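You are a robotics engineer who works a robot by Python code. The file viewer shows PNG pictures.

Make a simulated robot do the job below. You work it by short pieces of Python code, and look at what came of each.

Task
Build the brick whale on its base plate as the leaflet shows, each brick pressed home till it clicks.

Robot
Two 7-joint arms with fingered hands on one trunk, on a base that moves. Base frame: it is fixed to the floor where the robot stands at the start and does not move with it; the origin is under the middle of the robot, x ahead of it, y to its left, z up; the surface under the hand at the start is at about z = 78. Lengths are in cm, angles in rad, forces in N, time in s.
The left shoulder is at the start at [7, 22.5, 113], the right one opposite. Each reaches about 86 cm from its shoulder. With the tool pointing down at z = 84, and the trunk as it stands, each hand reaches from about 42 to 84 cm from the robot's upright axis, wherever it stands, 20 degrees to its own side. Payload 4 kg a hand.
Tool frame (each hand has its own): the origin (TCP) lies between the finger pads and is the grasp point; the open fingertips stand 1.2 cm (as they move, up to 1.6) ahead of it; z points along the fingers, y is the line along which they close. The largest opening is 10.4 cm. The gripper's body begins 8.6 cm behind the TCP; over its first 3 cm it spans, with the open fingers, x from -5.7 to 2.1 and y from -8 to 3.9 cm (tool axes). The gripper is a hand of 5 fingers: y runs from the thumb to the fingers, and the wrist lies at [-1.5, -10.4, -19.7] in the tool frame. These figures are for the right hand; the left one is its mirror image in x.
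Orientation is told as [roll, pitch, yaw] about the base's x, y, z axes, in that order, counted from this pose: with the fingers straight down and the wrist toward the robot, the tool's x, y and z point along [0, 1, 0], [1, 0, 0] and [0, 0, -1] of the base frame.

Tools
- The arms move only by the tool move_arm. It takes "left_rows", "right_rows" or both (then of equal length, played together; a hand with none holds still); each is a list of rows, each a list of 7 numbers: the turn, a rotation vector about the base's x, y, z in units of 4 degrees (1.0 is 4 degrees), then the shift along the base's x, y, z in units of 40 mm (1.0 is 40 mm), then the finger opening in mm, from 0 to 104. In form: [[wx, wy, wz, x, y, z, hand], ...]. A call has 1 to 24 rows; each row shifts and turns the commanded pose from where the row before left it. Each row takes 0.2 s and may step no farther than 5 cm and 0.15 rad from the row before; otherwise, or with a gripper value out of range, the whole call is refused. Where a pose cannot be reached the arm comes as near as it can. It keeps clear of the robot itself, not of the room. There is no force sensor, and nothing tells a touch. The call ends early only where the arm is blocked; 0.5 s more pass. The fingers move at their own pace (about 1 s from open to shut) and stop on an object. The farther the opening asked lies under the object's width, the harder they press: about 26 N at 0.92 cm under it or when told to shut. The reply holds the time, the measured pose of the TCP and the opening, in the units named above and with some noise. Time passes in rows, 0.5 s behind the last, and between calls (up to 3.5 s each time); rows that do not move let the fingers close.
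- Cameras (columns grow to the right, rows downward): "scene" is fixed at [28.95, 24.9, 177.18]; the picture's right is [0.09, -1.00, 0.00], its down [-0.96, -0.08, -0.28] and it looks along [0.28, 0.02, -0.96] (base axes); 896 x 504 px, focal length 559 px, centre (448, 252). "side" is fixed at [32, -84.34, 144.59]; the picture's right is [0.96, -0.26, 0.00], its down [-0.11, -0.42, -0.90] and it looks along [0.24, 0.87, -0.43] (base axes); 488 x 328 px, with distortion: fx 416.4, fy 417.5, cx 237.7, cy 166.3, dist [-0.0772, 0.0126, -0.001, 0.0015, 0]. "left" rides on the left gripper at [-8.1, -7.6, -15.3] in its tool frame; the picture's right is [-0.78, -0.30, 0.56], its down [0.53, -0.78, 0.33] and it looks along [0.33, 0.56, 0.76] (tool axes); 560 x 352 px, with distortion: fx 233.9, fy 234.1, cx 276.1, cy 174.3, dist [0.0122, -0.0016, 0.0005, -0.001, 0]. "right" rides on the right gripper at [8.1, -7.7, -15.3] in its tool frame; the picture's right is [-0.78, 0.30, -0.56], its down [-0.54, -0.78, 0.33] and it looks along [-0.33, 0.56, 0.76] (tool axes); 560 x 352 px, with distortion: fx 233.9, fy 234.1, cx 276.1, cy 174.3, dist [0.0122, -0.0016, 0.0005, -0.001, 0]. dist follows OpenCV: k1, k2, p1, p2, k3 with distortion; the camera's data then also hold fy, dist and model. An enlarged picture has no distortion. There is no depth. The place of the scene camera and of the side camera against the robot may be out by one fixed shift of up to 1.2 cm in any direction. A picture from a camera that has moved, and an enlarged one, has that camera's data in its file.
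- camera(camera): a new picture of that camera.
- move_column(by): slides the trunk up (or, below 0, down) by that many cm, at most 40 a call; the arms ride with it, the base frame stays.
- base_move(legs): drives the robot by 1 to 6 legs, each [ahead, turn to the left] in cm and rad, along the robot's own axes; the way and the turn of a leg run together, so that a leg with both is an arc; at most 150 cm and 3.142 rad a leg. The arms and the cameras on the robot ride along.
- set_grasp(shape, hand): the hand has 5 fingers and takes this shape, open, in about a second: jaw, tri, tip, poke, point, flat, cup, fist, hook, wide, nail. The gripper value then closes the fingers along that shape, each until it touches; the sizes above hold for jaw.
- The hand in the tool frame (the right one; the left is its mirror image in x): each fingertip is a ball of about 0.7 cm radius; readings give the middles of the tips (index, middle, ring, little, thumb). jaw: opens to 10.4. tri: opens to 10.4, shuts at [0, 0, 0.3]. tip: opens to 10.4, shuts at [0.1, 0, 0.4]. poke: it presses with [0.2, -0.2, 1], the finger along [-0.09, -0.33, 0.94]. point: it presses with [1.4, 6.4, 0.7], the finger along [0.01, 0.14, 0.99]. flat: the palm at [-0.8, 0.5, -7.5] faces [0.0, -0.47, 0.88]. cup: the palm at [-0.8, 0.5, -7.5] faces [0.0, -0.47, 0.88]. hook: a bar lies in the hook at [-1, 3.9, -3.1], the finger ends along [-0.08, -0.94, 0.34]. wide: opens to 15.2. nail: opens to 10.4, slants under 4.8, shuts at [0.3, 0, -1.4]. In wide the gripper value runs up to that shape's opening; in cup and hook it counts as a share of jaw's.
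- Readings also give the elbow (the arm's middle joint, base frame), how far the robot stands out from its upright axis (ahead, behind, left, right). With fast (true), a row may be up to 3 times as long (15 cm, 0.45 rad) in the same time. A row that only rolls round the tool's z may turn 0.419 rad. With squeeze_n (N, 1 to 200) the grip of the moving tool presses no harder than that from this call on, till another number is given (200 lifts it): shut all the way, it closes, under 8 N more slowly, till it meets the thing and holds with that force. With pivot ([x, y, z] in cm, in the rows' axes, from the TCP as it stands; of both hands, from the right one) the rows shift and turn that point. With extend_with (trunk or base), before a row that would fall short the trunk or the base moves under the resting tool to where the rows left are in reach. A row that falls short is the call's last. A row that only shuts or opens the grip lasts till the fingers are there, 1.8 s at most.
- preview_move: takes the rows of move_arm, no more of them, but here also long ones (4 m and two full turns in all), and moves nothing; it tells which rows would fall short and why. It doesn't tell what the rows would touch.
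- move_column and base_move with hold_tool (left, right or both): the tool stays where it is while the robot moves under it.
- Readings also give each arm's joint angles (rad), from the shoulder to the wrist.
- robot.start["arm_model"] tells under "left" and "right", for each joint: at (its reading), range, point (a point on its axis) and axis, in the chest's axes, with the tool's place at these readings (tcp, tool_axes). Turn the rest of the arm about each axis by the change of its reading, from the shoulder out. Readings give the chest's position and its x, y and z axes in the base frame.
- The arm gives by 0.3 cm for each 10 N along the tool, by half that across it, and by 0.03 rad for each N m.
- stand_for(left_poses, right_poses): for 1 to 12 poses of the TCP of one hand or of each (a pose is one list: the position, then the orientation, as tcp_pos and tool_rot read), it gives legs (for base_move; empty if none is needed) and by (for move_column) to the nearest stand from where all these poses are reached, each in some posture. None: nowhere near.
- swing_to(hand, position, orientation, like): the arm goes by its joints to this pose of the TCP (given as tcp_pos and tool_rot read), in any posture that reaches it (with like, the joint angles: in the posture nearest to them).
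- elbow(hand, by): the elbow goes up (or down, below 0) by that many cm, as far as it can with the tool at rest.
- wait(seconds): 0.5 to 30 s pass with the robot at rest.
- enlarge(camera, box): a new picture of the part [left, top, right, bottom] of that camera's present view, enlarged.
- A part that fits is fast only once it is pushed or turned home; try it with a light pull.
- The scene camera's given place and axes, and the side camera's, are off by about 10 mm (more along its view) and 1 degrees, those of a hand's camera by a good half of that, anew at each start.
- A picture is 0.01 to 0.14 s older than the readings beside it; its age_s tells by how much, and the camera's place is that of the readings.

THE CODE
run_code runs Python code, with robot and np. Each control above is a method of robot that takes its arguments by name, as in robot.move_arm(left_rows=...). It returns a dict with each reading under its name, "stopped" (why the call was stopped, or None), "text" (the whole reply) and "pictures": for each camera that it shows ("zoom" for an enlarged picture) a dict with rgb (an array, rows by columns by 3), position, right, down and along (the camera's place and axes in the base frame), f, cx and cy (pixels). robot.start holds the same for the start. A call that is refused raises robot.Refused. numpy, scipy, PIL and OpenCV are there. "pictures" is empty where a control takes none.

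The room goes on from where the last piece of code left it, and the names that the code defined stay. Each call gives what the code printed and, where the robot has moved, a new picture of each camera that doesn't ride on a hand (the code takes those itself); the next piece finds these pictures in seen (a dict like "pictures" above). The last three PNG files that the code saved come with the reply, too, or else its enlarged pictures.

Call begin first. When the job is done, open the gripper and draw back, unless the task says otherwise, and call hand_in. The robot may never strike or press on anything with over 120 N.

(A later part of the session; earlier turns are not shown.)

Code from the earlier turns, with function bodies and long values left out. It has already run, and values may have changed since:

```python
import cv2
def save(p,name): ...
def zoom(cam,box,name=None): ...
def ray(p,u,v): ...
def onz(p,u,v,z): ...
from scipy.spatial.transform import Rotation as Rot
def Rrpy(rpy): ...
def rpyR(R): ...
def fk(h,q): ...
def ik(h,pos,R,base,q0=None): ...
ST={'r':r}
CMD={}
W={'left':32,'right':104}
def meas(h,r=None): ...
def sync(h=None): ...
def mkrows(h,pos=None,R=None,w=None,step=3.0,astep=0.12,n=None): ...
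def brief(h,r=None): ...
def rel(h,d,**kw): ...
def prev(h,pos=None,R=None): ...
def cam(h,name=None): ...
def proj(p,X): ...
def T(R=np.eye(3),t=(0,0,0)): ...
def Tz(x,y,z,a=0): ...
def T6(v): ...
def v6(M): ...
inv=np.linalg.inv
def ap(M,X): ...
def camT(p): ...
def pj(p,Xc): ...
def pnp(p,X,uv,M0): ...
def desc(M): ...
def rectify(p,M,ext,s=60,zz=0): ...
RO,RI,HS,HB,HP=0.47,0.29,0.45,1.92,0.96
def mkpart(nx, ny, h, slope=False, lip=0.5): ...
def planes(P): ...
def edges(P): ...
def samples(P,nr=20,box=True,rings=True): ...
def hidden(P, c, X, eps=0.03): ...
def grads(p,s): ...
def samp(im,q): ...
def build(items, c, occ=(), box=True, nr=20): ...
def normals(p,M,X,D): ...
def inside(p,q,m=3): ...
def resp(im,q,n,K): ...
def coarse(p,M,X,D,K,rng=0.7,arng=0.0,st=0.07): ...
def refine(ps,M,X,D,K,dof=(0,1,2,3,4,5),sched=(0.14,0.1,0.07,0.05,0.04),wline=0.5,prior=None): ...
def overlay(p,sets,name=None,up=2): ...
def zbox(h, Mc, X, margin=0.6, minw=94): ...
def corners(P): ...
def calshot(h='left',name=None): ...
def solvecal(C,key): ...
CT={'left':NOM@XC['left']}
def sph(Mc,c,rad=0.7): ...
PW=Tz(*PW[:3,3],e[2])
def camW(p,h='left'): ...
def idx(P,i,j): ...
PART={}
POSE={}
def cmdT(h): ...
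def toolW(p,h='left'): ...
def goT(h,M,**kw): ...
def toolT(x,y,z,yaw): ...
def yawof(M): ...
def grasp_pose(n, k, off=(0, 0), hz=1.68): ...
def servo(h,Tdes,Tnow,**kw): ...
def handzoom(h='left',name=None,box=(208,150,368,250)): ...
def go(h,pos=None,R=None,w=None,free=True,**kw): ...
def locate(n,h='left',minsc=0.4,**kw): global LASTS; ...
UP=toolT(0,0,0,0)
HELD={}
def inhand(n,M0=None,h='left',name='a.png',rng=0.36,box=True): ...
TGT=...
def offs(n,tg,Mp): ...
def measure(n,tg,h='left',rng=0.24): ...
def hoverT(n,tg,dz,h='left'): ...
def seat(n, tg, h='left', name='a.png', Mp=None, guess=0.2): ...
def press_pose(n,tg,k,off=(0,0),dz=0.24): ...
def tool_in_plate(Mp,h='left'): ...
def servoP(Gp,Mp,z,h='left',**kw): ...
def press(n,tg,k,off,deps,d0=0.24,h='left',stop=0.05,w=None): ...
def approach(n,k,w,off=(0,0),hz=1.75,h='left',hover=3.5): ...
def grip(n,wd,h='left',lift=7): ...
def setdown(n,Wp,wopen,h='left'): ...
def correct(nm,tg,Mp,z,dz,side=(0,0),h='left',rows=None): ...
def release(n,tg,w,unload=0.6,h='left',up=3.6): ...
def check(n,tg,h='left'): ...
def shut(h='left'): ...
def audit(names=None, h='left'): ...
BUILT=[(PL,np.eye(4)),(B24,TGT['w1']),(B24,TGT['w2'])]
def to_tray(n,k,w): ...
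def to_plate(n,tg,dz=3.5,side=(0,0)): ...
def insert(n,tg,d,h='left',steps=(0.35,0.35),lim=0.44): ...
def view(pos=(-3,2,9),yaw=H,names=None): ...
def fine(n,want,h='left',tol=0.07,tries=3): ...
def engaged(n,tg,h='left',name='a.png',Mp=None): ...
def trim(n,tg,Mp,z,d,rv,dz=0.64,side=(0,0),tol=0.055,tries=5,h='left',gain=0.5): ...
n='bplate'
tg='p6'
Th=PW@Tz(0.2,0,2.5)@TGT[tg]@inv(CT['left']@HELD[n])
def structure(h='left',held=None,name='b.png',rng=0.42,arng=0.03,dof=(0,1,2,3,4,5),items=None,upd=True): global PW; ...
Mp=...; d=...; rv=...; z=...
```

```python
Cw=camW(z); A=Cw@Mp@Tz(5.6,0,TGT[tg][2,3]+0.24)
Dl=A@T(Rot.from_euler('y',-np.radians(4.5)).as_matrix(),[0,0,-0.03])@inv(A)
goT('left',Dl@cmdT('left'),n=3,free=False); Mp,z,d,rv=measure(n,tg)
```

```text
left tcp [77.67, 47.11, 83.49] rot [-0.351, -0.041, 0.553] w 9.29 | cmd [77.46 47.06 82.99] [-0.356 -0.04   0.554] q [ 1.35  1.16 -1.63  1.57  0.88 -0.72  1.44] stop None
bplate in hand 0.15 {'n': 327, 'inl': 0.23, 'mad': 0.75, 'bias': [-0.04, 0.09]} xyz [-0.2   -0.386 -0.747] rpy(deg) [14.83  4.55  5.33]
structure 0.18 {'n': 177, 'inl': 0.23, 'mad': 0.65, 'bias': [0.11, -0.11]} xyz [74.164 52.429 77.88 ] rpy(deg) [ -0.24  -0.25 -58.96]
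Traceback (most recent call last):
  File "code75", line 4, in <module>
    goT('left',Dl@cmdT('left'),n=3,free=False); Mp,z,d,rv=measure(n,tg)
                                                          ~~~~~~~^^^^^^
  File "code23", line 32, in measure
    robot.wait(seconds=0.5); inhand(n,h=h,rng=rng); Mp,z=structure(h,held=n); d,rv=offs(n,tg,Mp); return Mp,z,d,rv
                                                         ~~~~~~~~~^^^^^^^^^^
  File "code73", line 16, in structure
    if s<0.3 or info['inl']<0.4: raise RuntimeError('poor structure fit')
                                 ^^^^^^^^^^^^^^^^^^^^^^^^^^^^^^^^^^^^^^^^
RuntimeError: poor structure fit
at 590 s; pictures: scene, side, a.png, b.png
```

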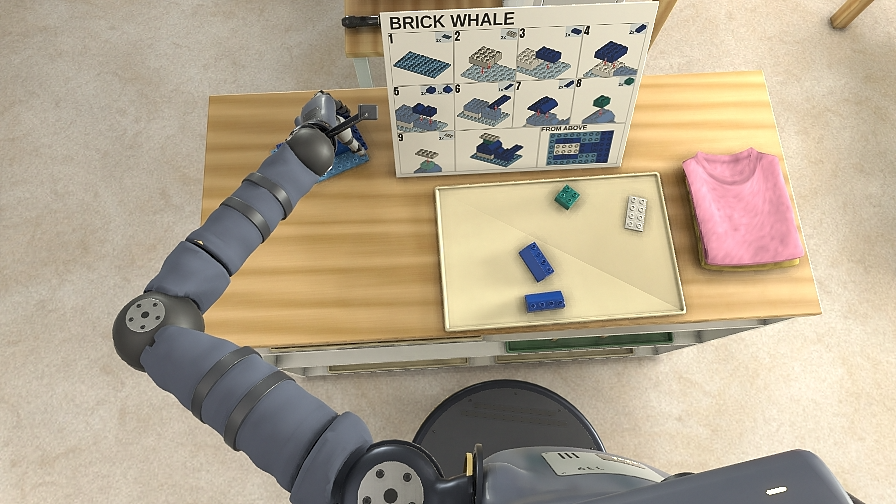

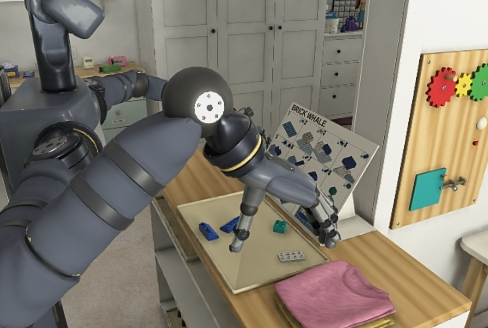

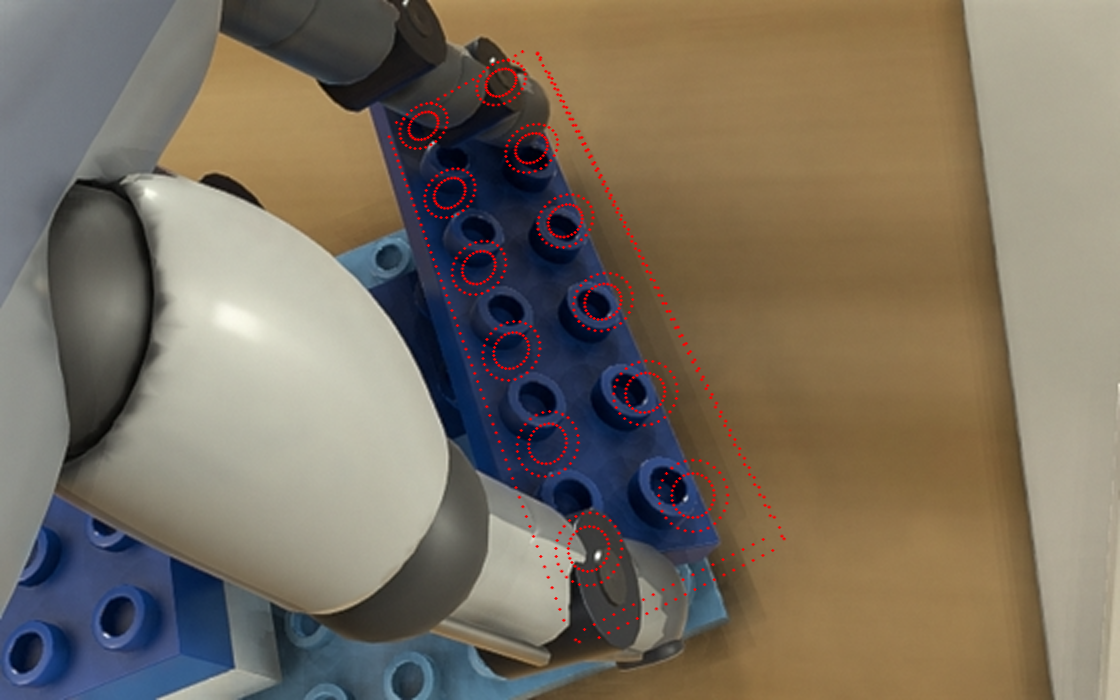

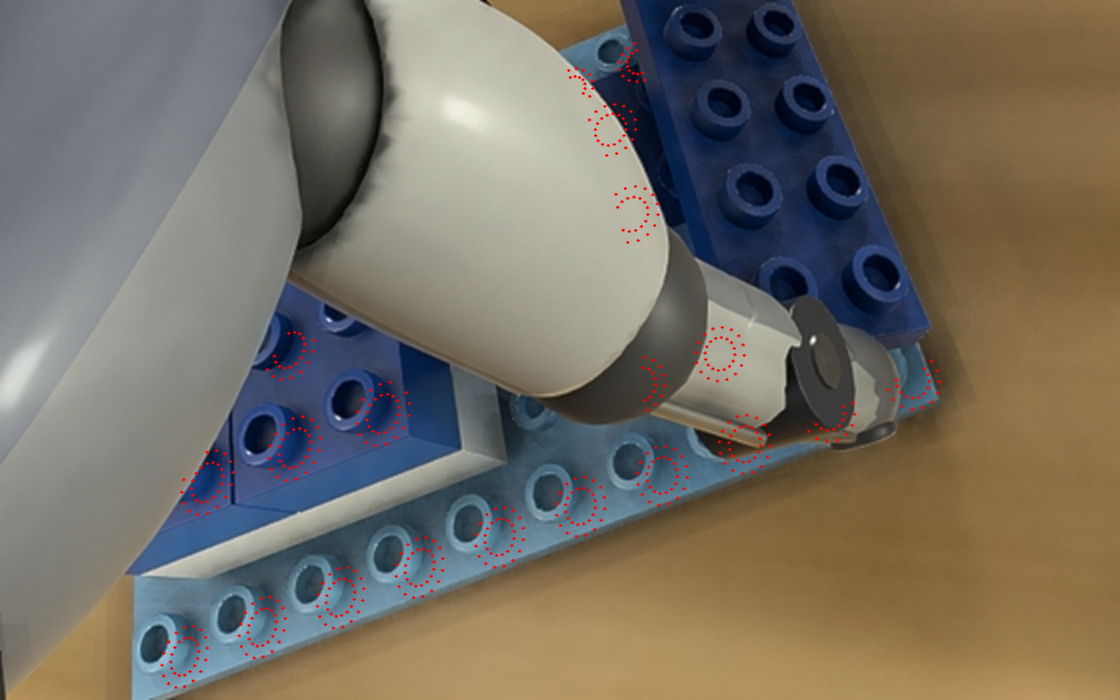

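```python
r=robot.wait(seconds=0.5); ST['r']=r; print(r['left_fingertips'],r['left_width'])
zA=zoom('left',[216,120,376,300][:2]+[376,220],None)
z1=zoom('left',[200,130,440,280],'a.png')
zs=zoom('scene',[270,85,420,195],'b.png')
zoom('side',[205,125,287,180],'c.png');
```

```text
[[-0.79, 3.85, 0.82], [0.89, 5.44, 0.51], [2.4, -0.35, -6.59], [3.67, -0.57, -7.13], [-0.04, -4.8, 0.42]] 9.47
at 590 s; pictures: scene, side, a.png, b.png, c.png
```

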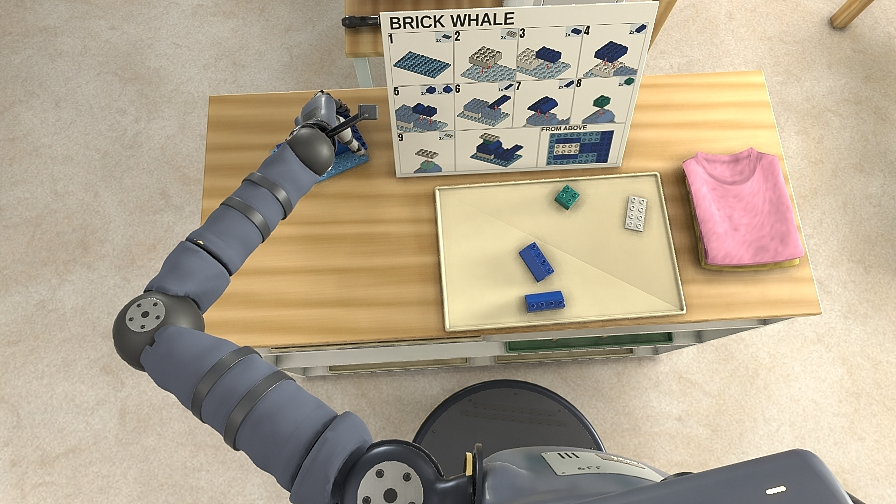

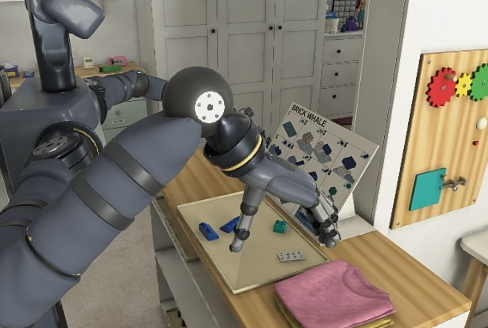

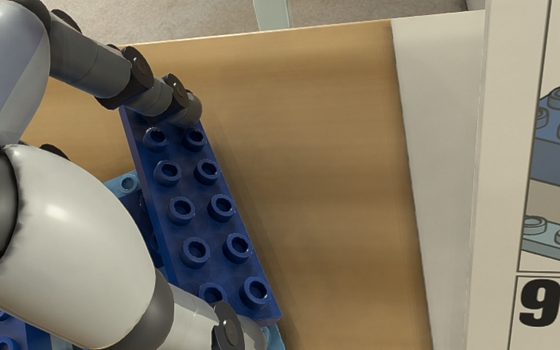

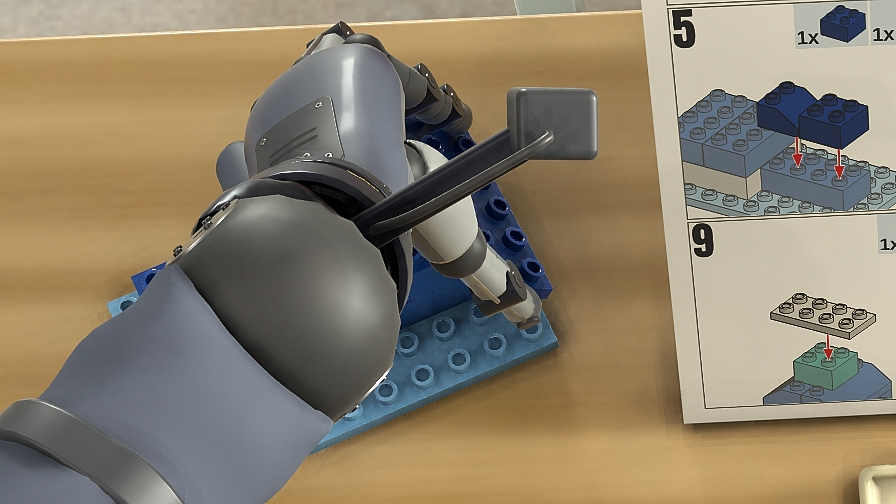

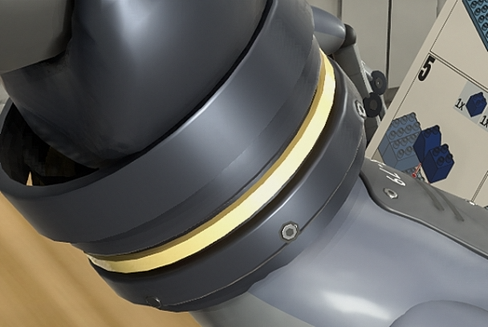

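```python
xs=[2.4,0.8,-0.8,-2.4,-4.0]; zt=0.64+HS
X=np.array([(x,0.8,zt) for x in xs]+[(x,-0.8,zt) for x in xs]); uv=np.array([(155,135),(167,170),(181,208),(196,250),(211,296),(194,137),(207,170),(221,206),(238,246),(256,291)],float)
M0=inv(CT['left'])@inv(UP)@T(Rot.from_euler('x',0.9).as_matrix(),[0.4,0,-1])
M,e=pnp(z1,X,uv,M0); print(e,desc(UP@CT['left']@M)); HELD[n]=M
inhand(n,rng=0,name='a.png')
PW0=PW.copy()
Mp,z=structure(held=n,rng=1.0,arng=0.06); offs(n,tg,Mp)
tips=np.array(ST['r']['left_fingertips'])[[0,1,4]]
print('tips in plate part frame',ap(inv(HELD[n])@inv(CT['left']),tips)); print('tips in base plate frame',ap(inv(Mp)@inv(CT['left']),tips))
print('corners',ap(inv(Mp)@HELD[n],[[4.78,1.58,0],[4.78,-1.58,0],[-4.78,1.58,0],[-4.78,-1.58,0]]))
```

```text
0.5178527706416653 xyz [ 0.395  0.572 -0.81 ] rpy(deg) [59.49  5.36  3.37]
bplate in hand 1.0 {'n': 721, 'inl': 0.76, 'mad': 0.26, 'bias': [-0.03, 0.05]} xyz [ 0.47   0.546 -1.014] rpy(deg) [56.71  5.17  2.96]
structure 0.47 {'n': 333, 'inl': 0.52, 'mad': 0.22, 'bias': [-0.01, 0.29]} xyz [74.211 53.041 78.091] rpy(deg) [ -0.22  -0.17 -58.75]
  OFFSET (plate axes) cm [ 0.256  0.354 -0.22 ] deg [-3.74 36.74  0.27]
tips in plate part frame [[ 3.276 -0.417  1.531]
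 [ 4.915  0.843  0.449]
 [-5.325 -0.076  0.325]]
tips in base plate frame [[ 7.825  3.711  4.955]
 [ 6.129  5.301  4.746]
 [ 7.042 -4.941  4.705]]
corners [[ 5.273  5.149  4.836]
 [ 7.805  5.099  2.947]
 [ 5.507 -4.391  5.403]
 [ 8.04  -4.441  3.514]]
at 590 s; pictures: a.png, b.png
```

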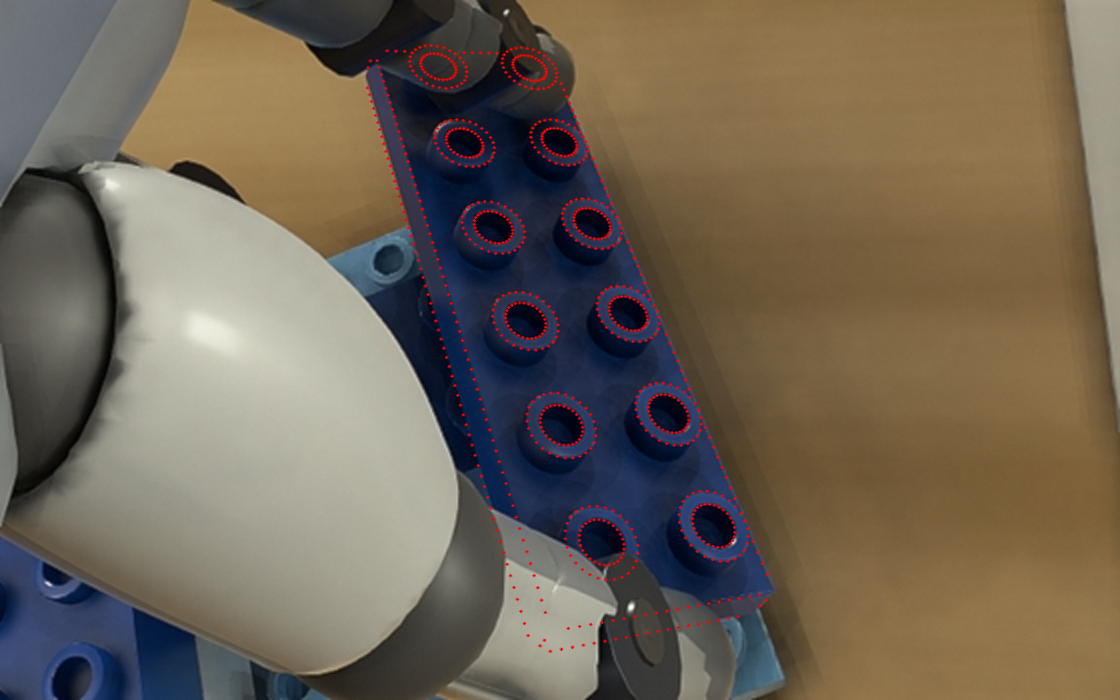

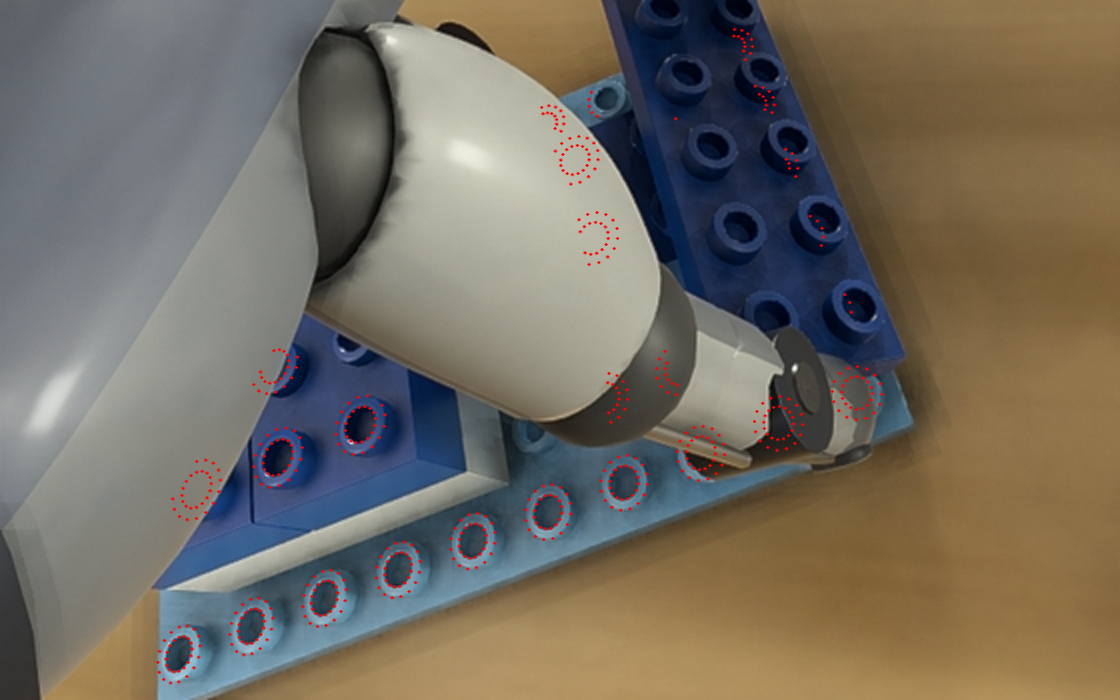

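```python
rel('left',PW[:3,:3]@np.array([0.3,0,1.7]),step=0.6,free=False); robot.wait(seconds=0.5)
M,z,info=inhand(n,name='a.png',rng=0.3); print(ST['r']['left_fingertips'])
handzoom(name='b.png',box=(200,130,440,280));
```

```text
left tcp [77.85, 46.92, 85.08] rot [-0.35, -0.039, 0.555] w 9.47 | cmd [77.62 46.81 84.69] [-0.356 -0.04   0.554] q [ 1.41  1.16 -1.67  1.58  0.91 -0.75  1.43] stop None
bplate in hand 0.66 {'n': 705, 'inl': 0.74, 'mad': 0.24, 'bias': [-0.03, 0.03]} xyz [ 0.477  0.58  -1.015] rpy(deg) [57.41  5.16  3.02]
[[-0.79, 3.85, 0.82], [0.89, 5.44, 0.51], [2.4, -0.35, -6.59], [3.67, -0.57, -7.13], [-0.04, -4.8, 0.42]]
at 592 s; pictures: scene, side, a.png, b.png
```

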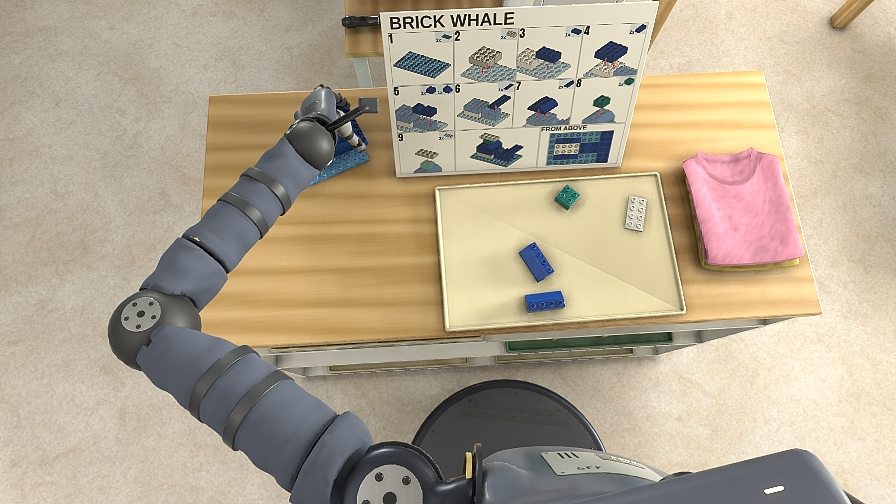

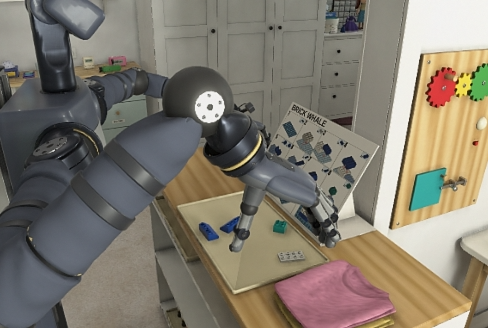

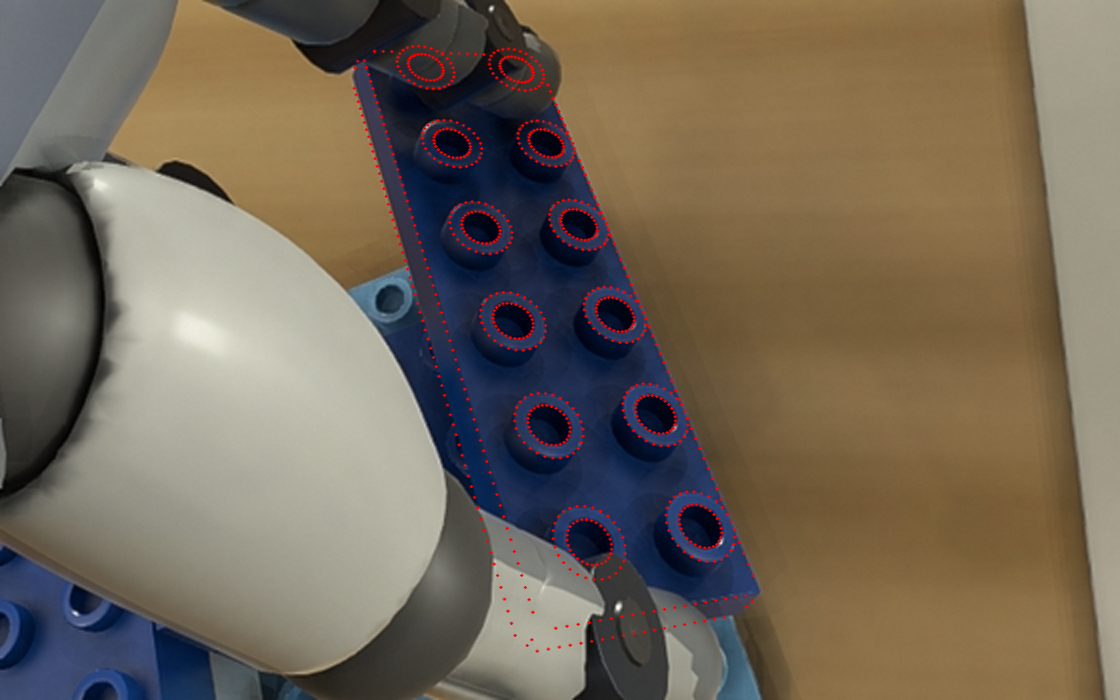

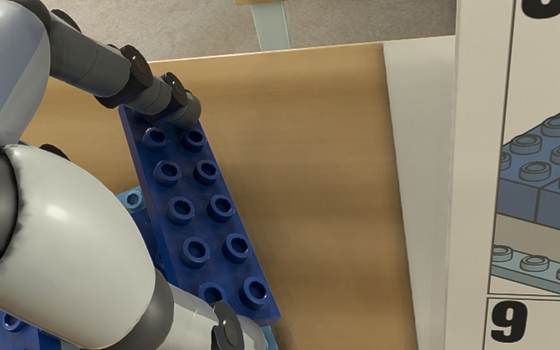

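```python
now=camW(z)@HELD[n]; print(desc(now))
go('left',CMD['left'][0]+np.array([-15,-5,0]),step=1.8,quiet=True); robot.wait(seconds=0.5)
M,z,info=inhand(n,name='a.png',rng=0.3); now=camW(z)@M; print(desc(now)); assert info['inl']>0.5
des=T(Rot.from_euler('xyz',[np.radians(28),0,yawof(now)]).as_matrix(),[61.5,42,78.0+1.58*np.sin(np.radians(28))])
goT('left',Tz(0,0,1.0)@des@inv(now)@cmdT('left'),step=1.2,astep=0.05); robot.wait(seconds=0.5)
M,z,info=inhand(n,name='a.png',rng=0.3); now=camW(z)@M; print(desc(now)); assert info['inl']>0.5
low=ap(now,[[4.78,-1.58,0],[-4.78,-1.58,0]])[:,2]; print(low)
rel('left',[0,0,-(low.mean()-77.97)-0.05],step=0.4,free=False); robot.wait(seconds=0.5)
M,z,info=inhand(n,name='a.png',rng=0.3); now=camW(z)@M; print(desc(now),ap(now,[[4.78,-1.58,0],[-4.78,-1.58,0]])[:,2])
```

```text
xyz [78.136 47.207 83.847] rpy(deg) [37.25  3.58 32.65]
bplate in hand 0.64 {'n': 702, 'inl': 0.74, 'mad': 0.2, 'bias': [0.06, 0.01]} xyz [ 0.478  0.656 -1.025] rpy(deg) [59.5   5.22  3.01]
xyz [63.13  42.256 83.75 ] rpy(deg) [39.35  3.71 32.63]
left tcp [60.97, 41.73, 80.93] rot [-0.555, -0.109, 0.574] w 9.46 | cmd [60.84 41.67 80.63] [-0.554 -0.106  0.575] q [ 1.09  1.53 -1.73  2.2   0.04 -0.68  2.28] stop None
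bplate in hand 0.68 {'n': 715, 'inl': 0.75, 'mad': 0.22, 'bias': [0.07, 0.04]} xyz [ 0.485  0.664 -1.028] rpy(deg) [60.07  5.2   3.04]
xyz [61.494 41.919 79.761] rpy(deg) [28.2  -0.16 32.78]
[79.027 79.001]
left tcp [60.99, 41.68, 79.85] rot [-0.553, -0.105, 0.577] w 9.46 | cmd [60.84 41.67 79.54] [-0.554 -0.106  0.575] q [ 1.07  1.52 -1.74  2.17 -0.01 -0.68  2.33] stop None
bplate in hand 0.62 {'n': 705, 'inl': 0.77, 'mad': 0.21, 'bias': [0.05, 0.09]} xyz [ 0.484  0.611 -1.028] rpy(deg) [58.25  5.27  2.73]
xyz [61.497 41.95  78.709] rpy(deg) [26.46 -0.21 32.46] [78.023 77.987]
at 598 s; pictures: scene, side, a.png
```

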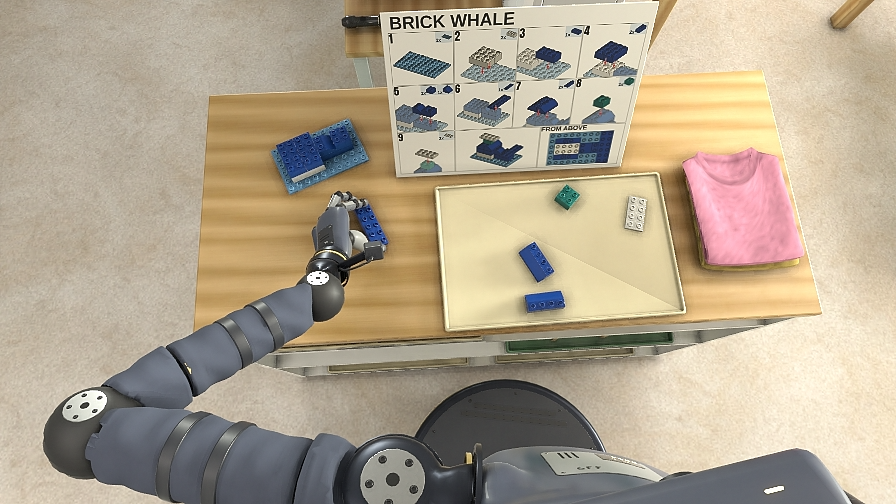

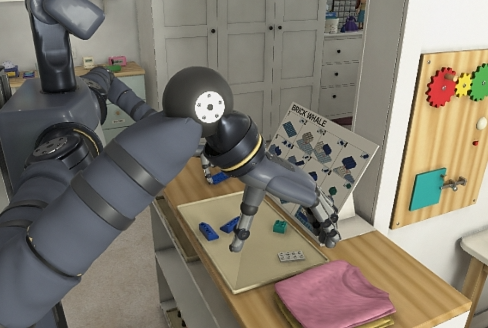

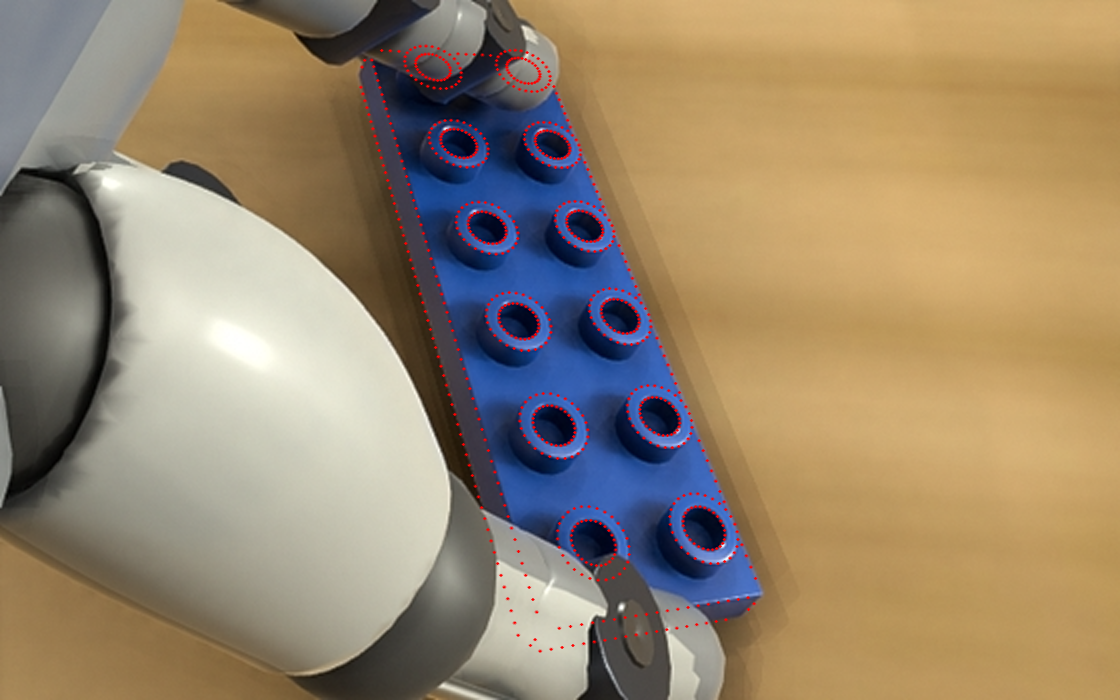

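```python
import inspect
from PIL import Image
p=cam('left'); Image.fromarray(p['rgb']).save('a.png')
r=robot.camera(camera='scene'); Image.fromarray(r['pictures']['scene']['rgb']).save('b.png')
r=robot.camera(camera='side'); Image.fromarray(r['pictures']['side']['rgb']).save('c.png')
print(r['text'])
import os; print(os.listdir('.'))
```

```text
taken
['now.json', '.link', '.new', 'a.png', '.mark', 'c.png', '.shown', 'd.png', 'fail.png', 'printed.txt', 'tray0.png', 'pics', 'b.png']
at 598 s; pictures: a.png, b.png, c.png
```

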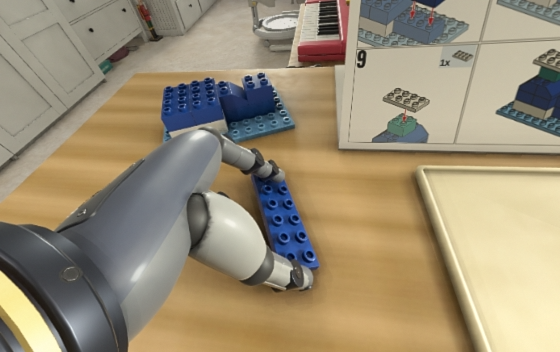

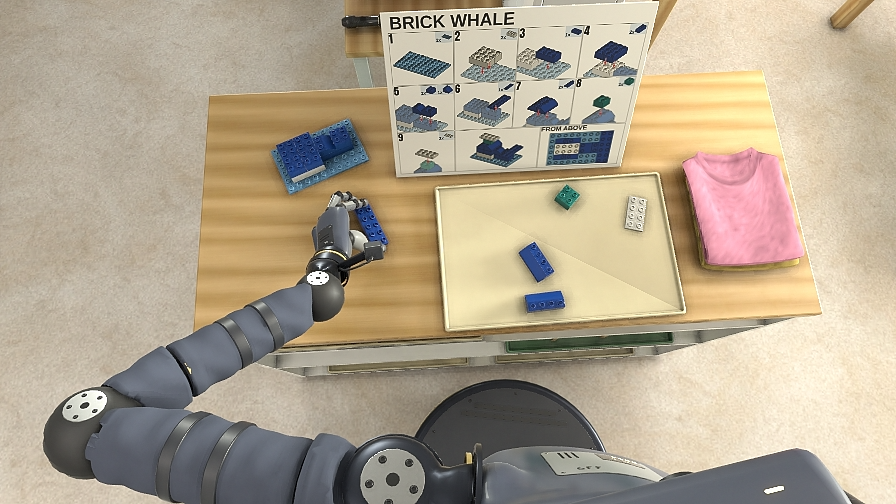

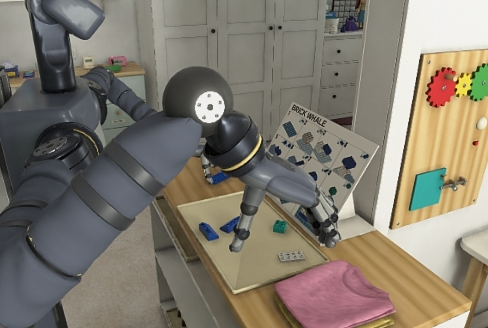

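```python
r=go('left',w=104,quiet=True); robot.wait(seconds=0.5); p=cam('left','a.png')
print(r['left_fingertips'], r['left_width'])
rel('left',[0,0,4],step=1.0,quiet=True); robot.wait(seconds=0.5); p=cam('left','b.png')
z=zoom('scene',[384,10,664,180],'c.png')
```

```text
[[-0.67, 4.24, 0.7], [0.8, 5.76, 0.52], [2.4, -0.35, -6.59], [3.67, -0.57, -7.13], [0.19, -5.03, 0.27]] 9.34
at 607 s; pictures: scene, side, a.png, b.png, c.png
```

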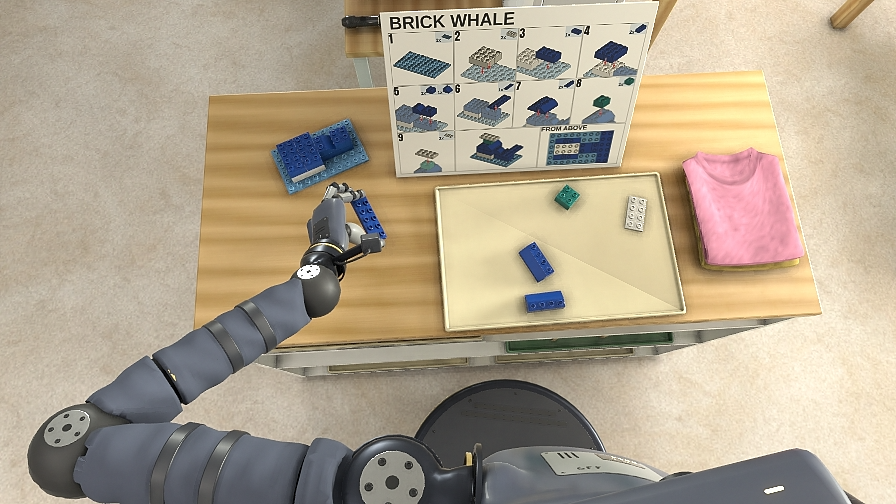

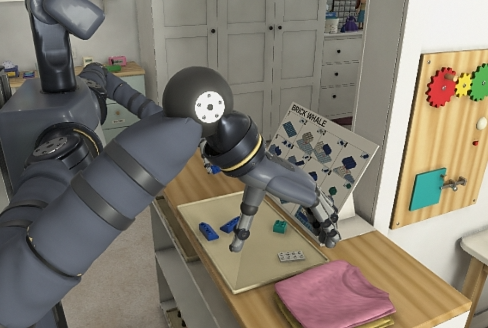

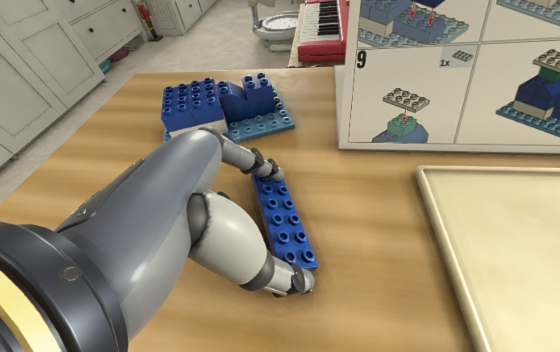

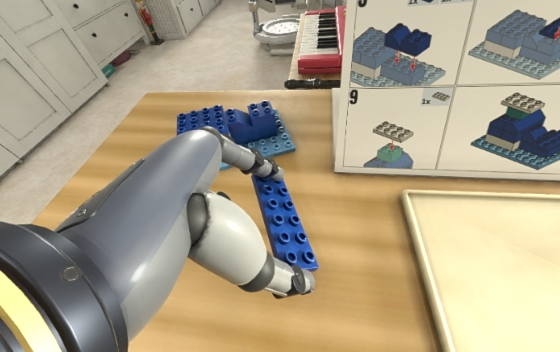

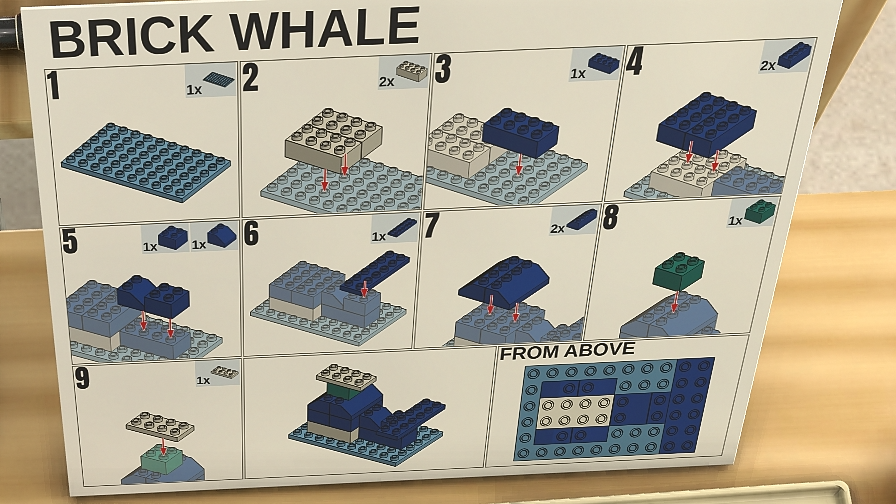

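```python
r=robot.wait(seconds=0.5); print(r['text'])
z=zoom('left',[220,140,360,300],'a.png')
```

```text
clock: 609.2
left_tcp_pos: [60.86, 41.68, 83.78]
left_tool_rot: [-0.553, -0.106, 0.575]
left_width: 9.49
left_shape: tri
left_fingertips: [[-0.67, 4.24, 0.7], [0.87, 5.7, 0.43], [2.4, -0.35, -6.59], [3.67, -0.57, -7.13], [-0.01, -4.99, 0.29]]
left_joint angles: [1.126, 1.58, -1.669, 2.251, 0.178, -0.7, 2.168]
left_elbow: [23.15, 62.68, 111.97]
right_tcp_pos: [50.04, -42.0, 111.93]
right_tool_rot: [-0.001, -0.002, -0.002]
right_width: 10.39
right_shape: jaw
right_fingertips: [[0.66, 5.85, 0.32], [-1.15, 5.93, 0.36], [-2.84, 5.94, -0.04], [-4.32, 5.75, -1.93], [0.0, -5.96, 0.17]]
right_joint angles: [1.873, 1.763, -1.168, 1.962, -1.482, 1.604, -2.934]
right_elbow: [15.82, -48.24, 112.23]
trunk travel left (down, up): [-62.5, 31.5]
robot x, y, heading: [13.69, 7.19, -0.008]
stands out: [52.6, 27.0, 62.3, 61.3]
chest position: [13.99, 7.3, 112.79]
chest axes: [[1.0, -0.0096, -0.0001], [0.0096, 1.0, 0.0], [0.0001, 0.0, 1.0]]
at 610 s; pictures: scene, side, a.png
```

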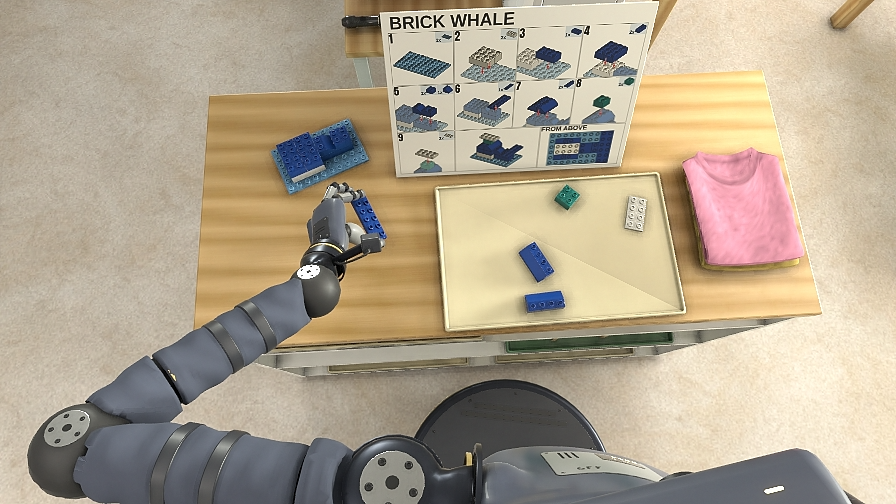

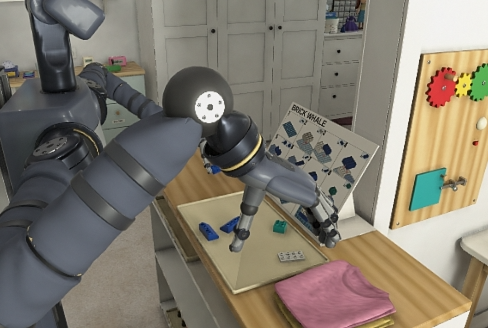

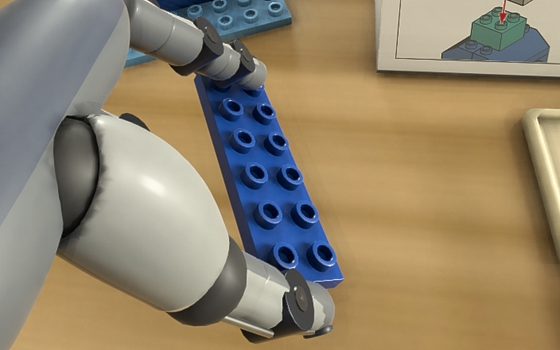

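```python
n='bplate'
M,z,info=inhand(n)
Wp=camW(z,'left')@M; print(desc(Wp)); cs=ap(Wp,corners(PART[n])); print(cs)
```

```text
bplate in hand 0.35 {'n': 741, 'inl': 0.7, 'mad': 0.29, 'bias': [0.14, -0.08]} xyz [ 0.427  0.72  -1.001] rpy(deg) [68.05  5.42  3.38]
xyz [61.376 41.886 82.689] rpy(deg) [36.17  0.26 32.96]
[[58.057 38.216 81.779]
 [66.075 43.414 81.736]
 [58.057 38.216 81.779]
 [56.678 40.358 83.642]
 [66.075 43.414 81.736]
 [64.696 45.556 83.599]
 [56.678 40.358 83.642]
 [64.696 45.556 83.599]
 [56.678 40.358 83.642]
 [56.885 40.042 84.158]
 [64.696 45.556 83.599]
 [64.903 45.241 84.115]
 [56.885 40.042 84.158]
 [64.903 45.241 84.115]
 [56.885 40.042 84.158]
 [58.264 37.9   82.296]
 [64.903 45.241 84.115]
 [66.282 43.098 82.253]
 [58.264 37.9   82.296]
 [66.282 43.098 82.253]
 [58.264 37.9   82.296]
 [58.057 38.216 81.779]
 [66.282 43.098 82.253]
 [66.075 43.414 81.736]
 [58.723 38.63  83.115]
 [58.024 39.716 84.059]
 [60.065 39.5   83.107]
 [59.366 40.586 84.052]
 [61.408 40.37  83.1  ]
 [60.709 41.456 84.045]
 [62.75  41.241 83.093]
 [62.051 42.327 84.037]
 [64.093 42.111 83.086]
 [63.394 43.197 84.03 ]
 [65.435 42.981 83.079]
 [64.736 44.067 84.023]]
at 612 s; pictures: a.png
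```

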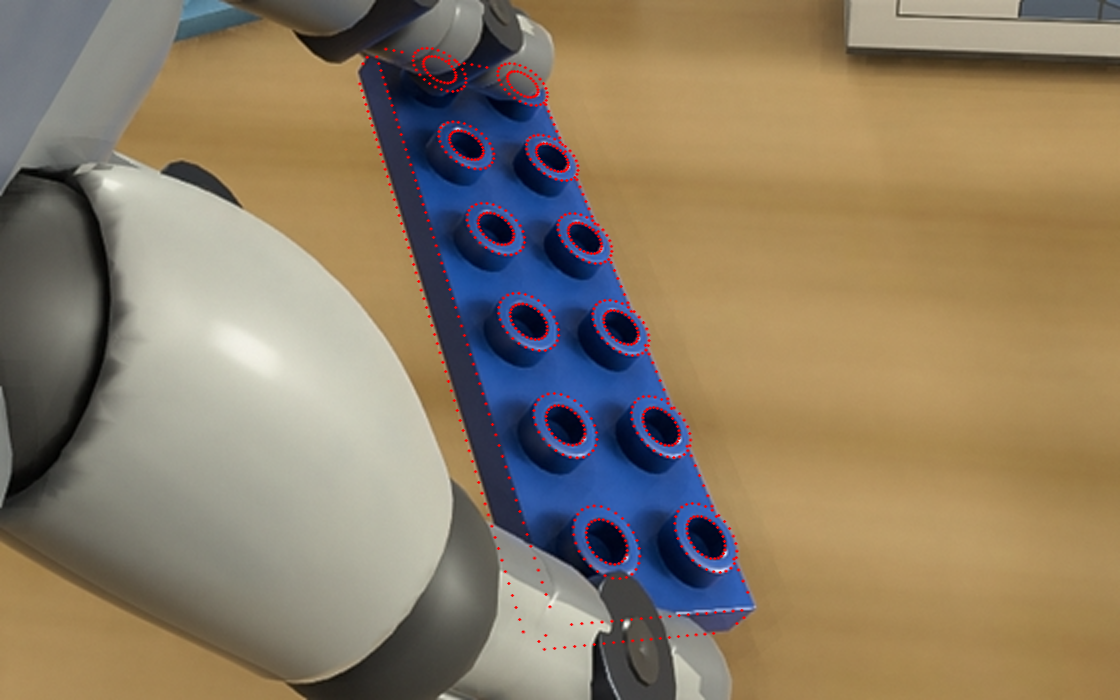

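```python
rel('left',[-2.0,-1.3,0],quiet=True)
rel('left',[0,0,-3.3],step=1.0,quiet=True); rel('left',[0,0,-0.6],n=2,quiet=True,free=False); r=robot.wait(seconds=0.5); print(r['left_tcp_pos'],r['left_fingertips'])
r=robot.set_grasp(shape='wide',hand='left'); print(r['text'][:700]); r=robot.wait(seconds=1.0); print(r['left_tcp_pos'],r['left_fingertips'])
cam('left','a.png')
```

```text
[59.05, 40.32, 80.08] [[-0.67, 4.24, 0.7], [0.88, 5.7, 0.52], [2.4, -0.35, -6.59], [3.67, -0.57, -7.13], [0.15, -4.98, 0.31]]
clock: 618.4
left_tcp_pos: [59.05, 40.32, 80.08]
left_tool_rot: [-0.553, -0.106, 0.573]
left_width: 14.88
left_shape: wide
left_fingertips: [[-0.54, 8.22, -1.29], [1.09, 8.11, -1.09], [2.78, 7.43, -1.14], [4.64, 6.9, -2.84], [0.0, -8.28, -1.38]]
left_joint angles: [1.03, 1.531, -1.73, 2.25, -0.063, -0.74, 2.361]
left_elbow: [23.83, 62.5, 111.06]
right_tcp_pos: [50.04, -42.0, 111.93]
right_tool_rot: [-0.001, -0.002, -0.002]
right_width: 10.39
right_shape: jaw
right_fingertips: [[0.66, 5.85, 0.32], [-1.15, 5.93, 0.36], [-2.84, 5.94, -0.04], [-4.32, 5.75, -1.93], [0.0, -5.96, 0.17]]
right_joint angles: [1.873, 1.763, -1.168, 1.962, -1.482, 1.604, -2.934]
right_elbow: [15.82, -48.24, 112.23]
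tru
[59.05, 40.32, 80.09] [[-0.55, 8.18, -1.49], [1.08, 8.29, -1.24], [2.77, 8.32, -1.73], [4.48, 7.76, -3.73], [0.02, -8.27, -1.43]]
at 619 s; pictures: scene, side, a.png
```

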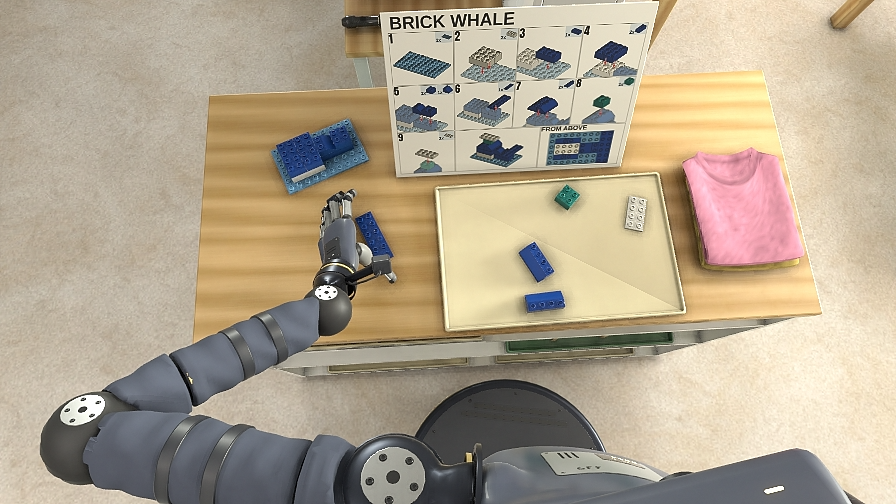

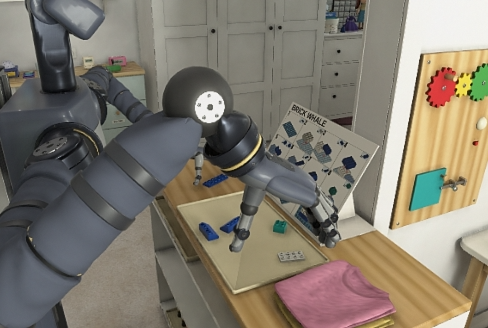

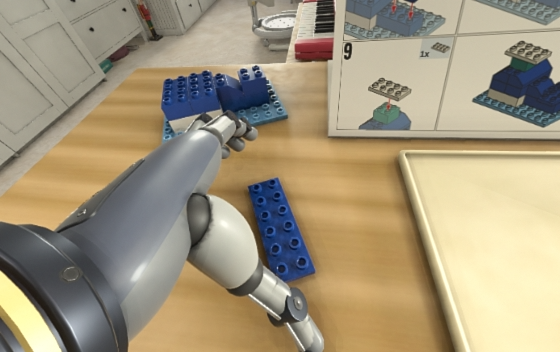

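```python
W['left']=150
rel('left',[0,0,7],step=1.5,quiet=True)
go('left',[59,40,87],0.57); r=robot.set_grasp(shape='nail',hand='left'); W['left']=104
robot.wait(seconds=0.5)
POSE['bplate']=locate('bplate',pose=Tz(59.3,40.9,77.97,0.55),rng=1.2,arng=0.15,name='a.png')[0]
cam('left','b.png'); print(robot.wait(seconds=0.5)['text'][:600])
```

```text
left tcp [59.21, 40.13, 87.48] rot [0.001, 0.001, 0.575] w 15.05 | cmd [59. 40. 87.] [0.   0.   0.57] q [ 1.36  1.3  -1.56  2.31  0.76 -1.51  1.65] stop None
bplate 0.75 {'n': 411, 'inl': 0.82, 'mad': 0.19, 'bias': [-0.02, 0.34]} xyz [59.282 40.679 77.994] rpy(deg) [ 0.    0.   33.02]
clock: 627.2
left_tcp_pos: [59.26, 40.09, 87.52]
left_tool_rot: [-0.001, 0.001, 0.575]
left_width: 9.17
left_shape: nail
left_fingertips: [[-0.01, 5.86, 0.22], [0.89, -0.3, -4.75], [2.44, -0.71, -5.67], [3.65, -0.92, -6.14], [-0.05, -6.05, 0.07]]
left_joint angles: [1.363, 1.3, -1.557, 2.307, 0.756, -1.508, 1.653]
left_elbow: [31.78, 60.94, 110.7]
right_tcp_pos: [50.02, -42.02, 111.89]
right_tool_rot: [-0.001, -0.002, -0.002]
right_width: 10.39
right_shape: jaw
right_fingertips: [[0.66, 5.85, 0.32], [-1.15, 5.93, 0.36], [-2.84, 5.94, -0.04], [-4.32, 5.75, -1.93], [0.0, -5.96, 0.17]]
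right_join
at 627 s; pictures: scene, side, a.png, b.png
```

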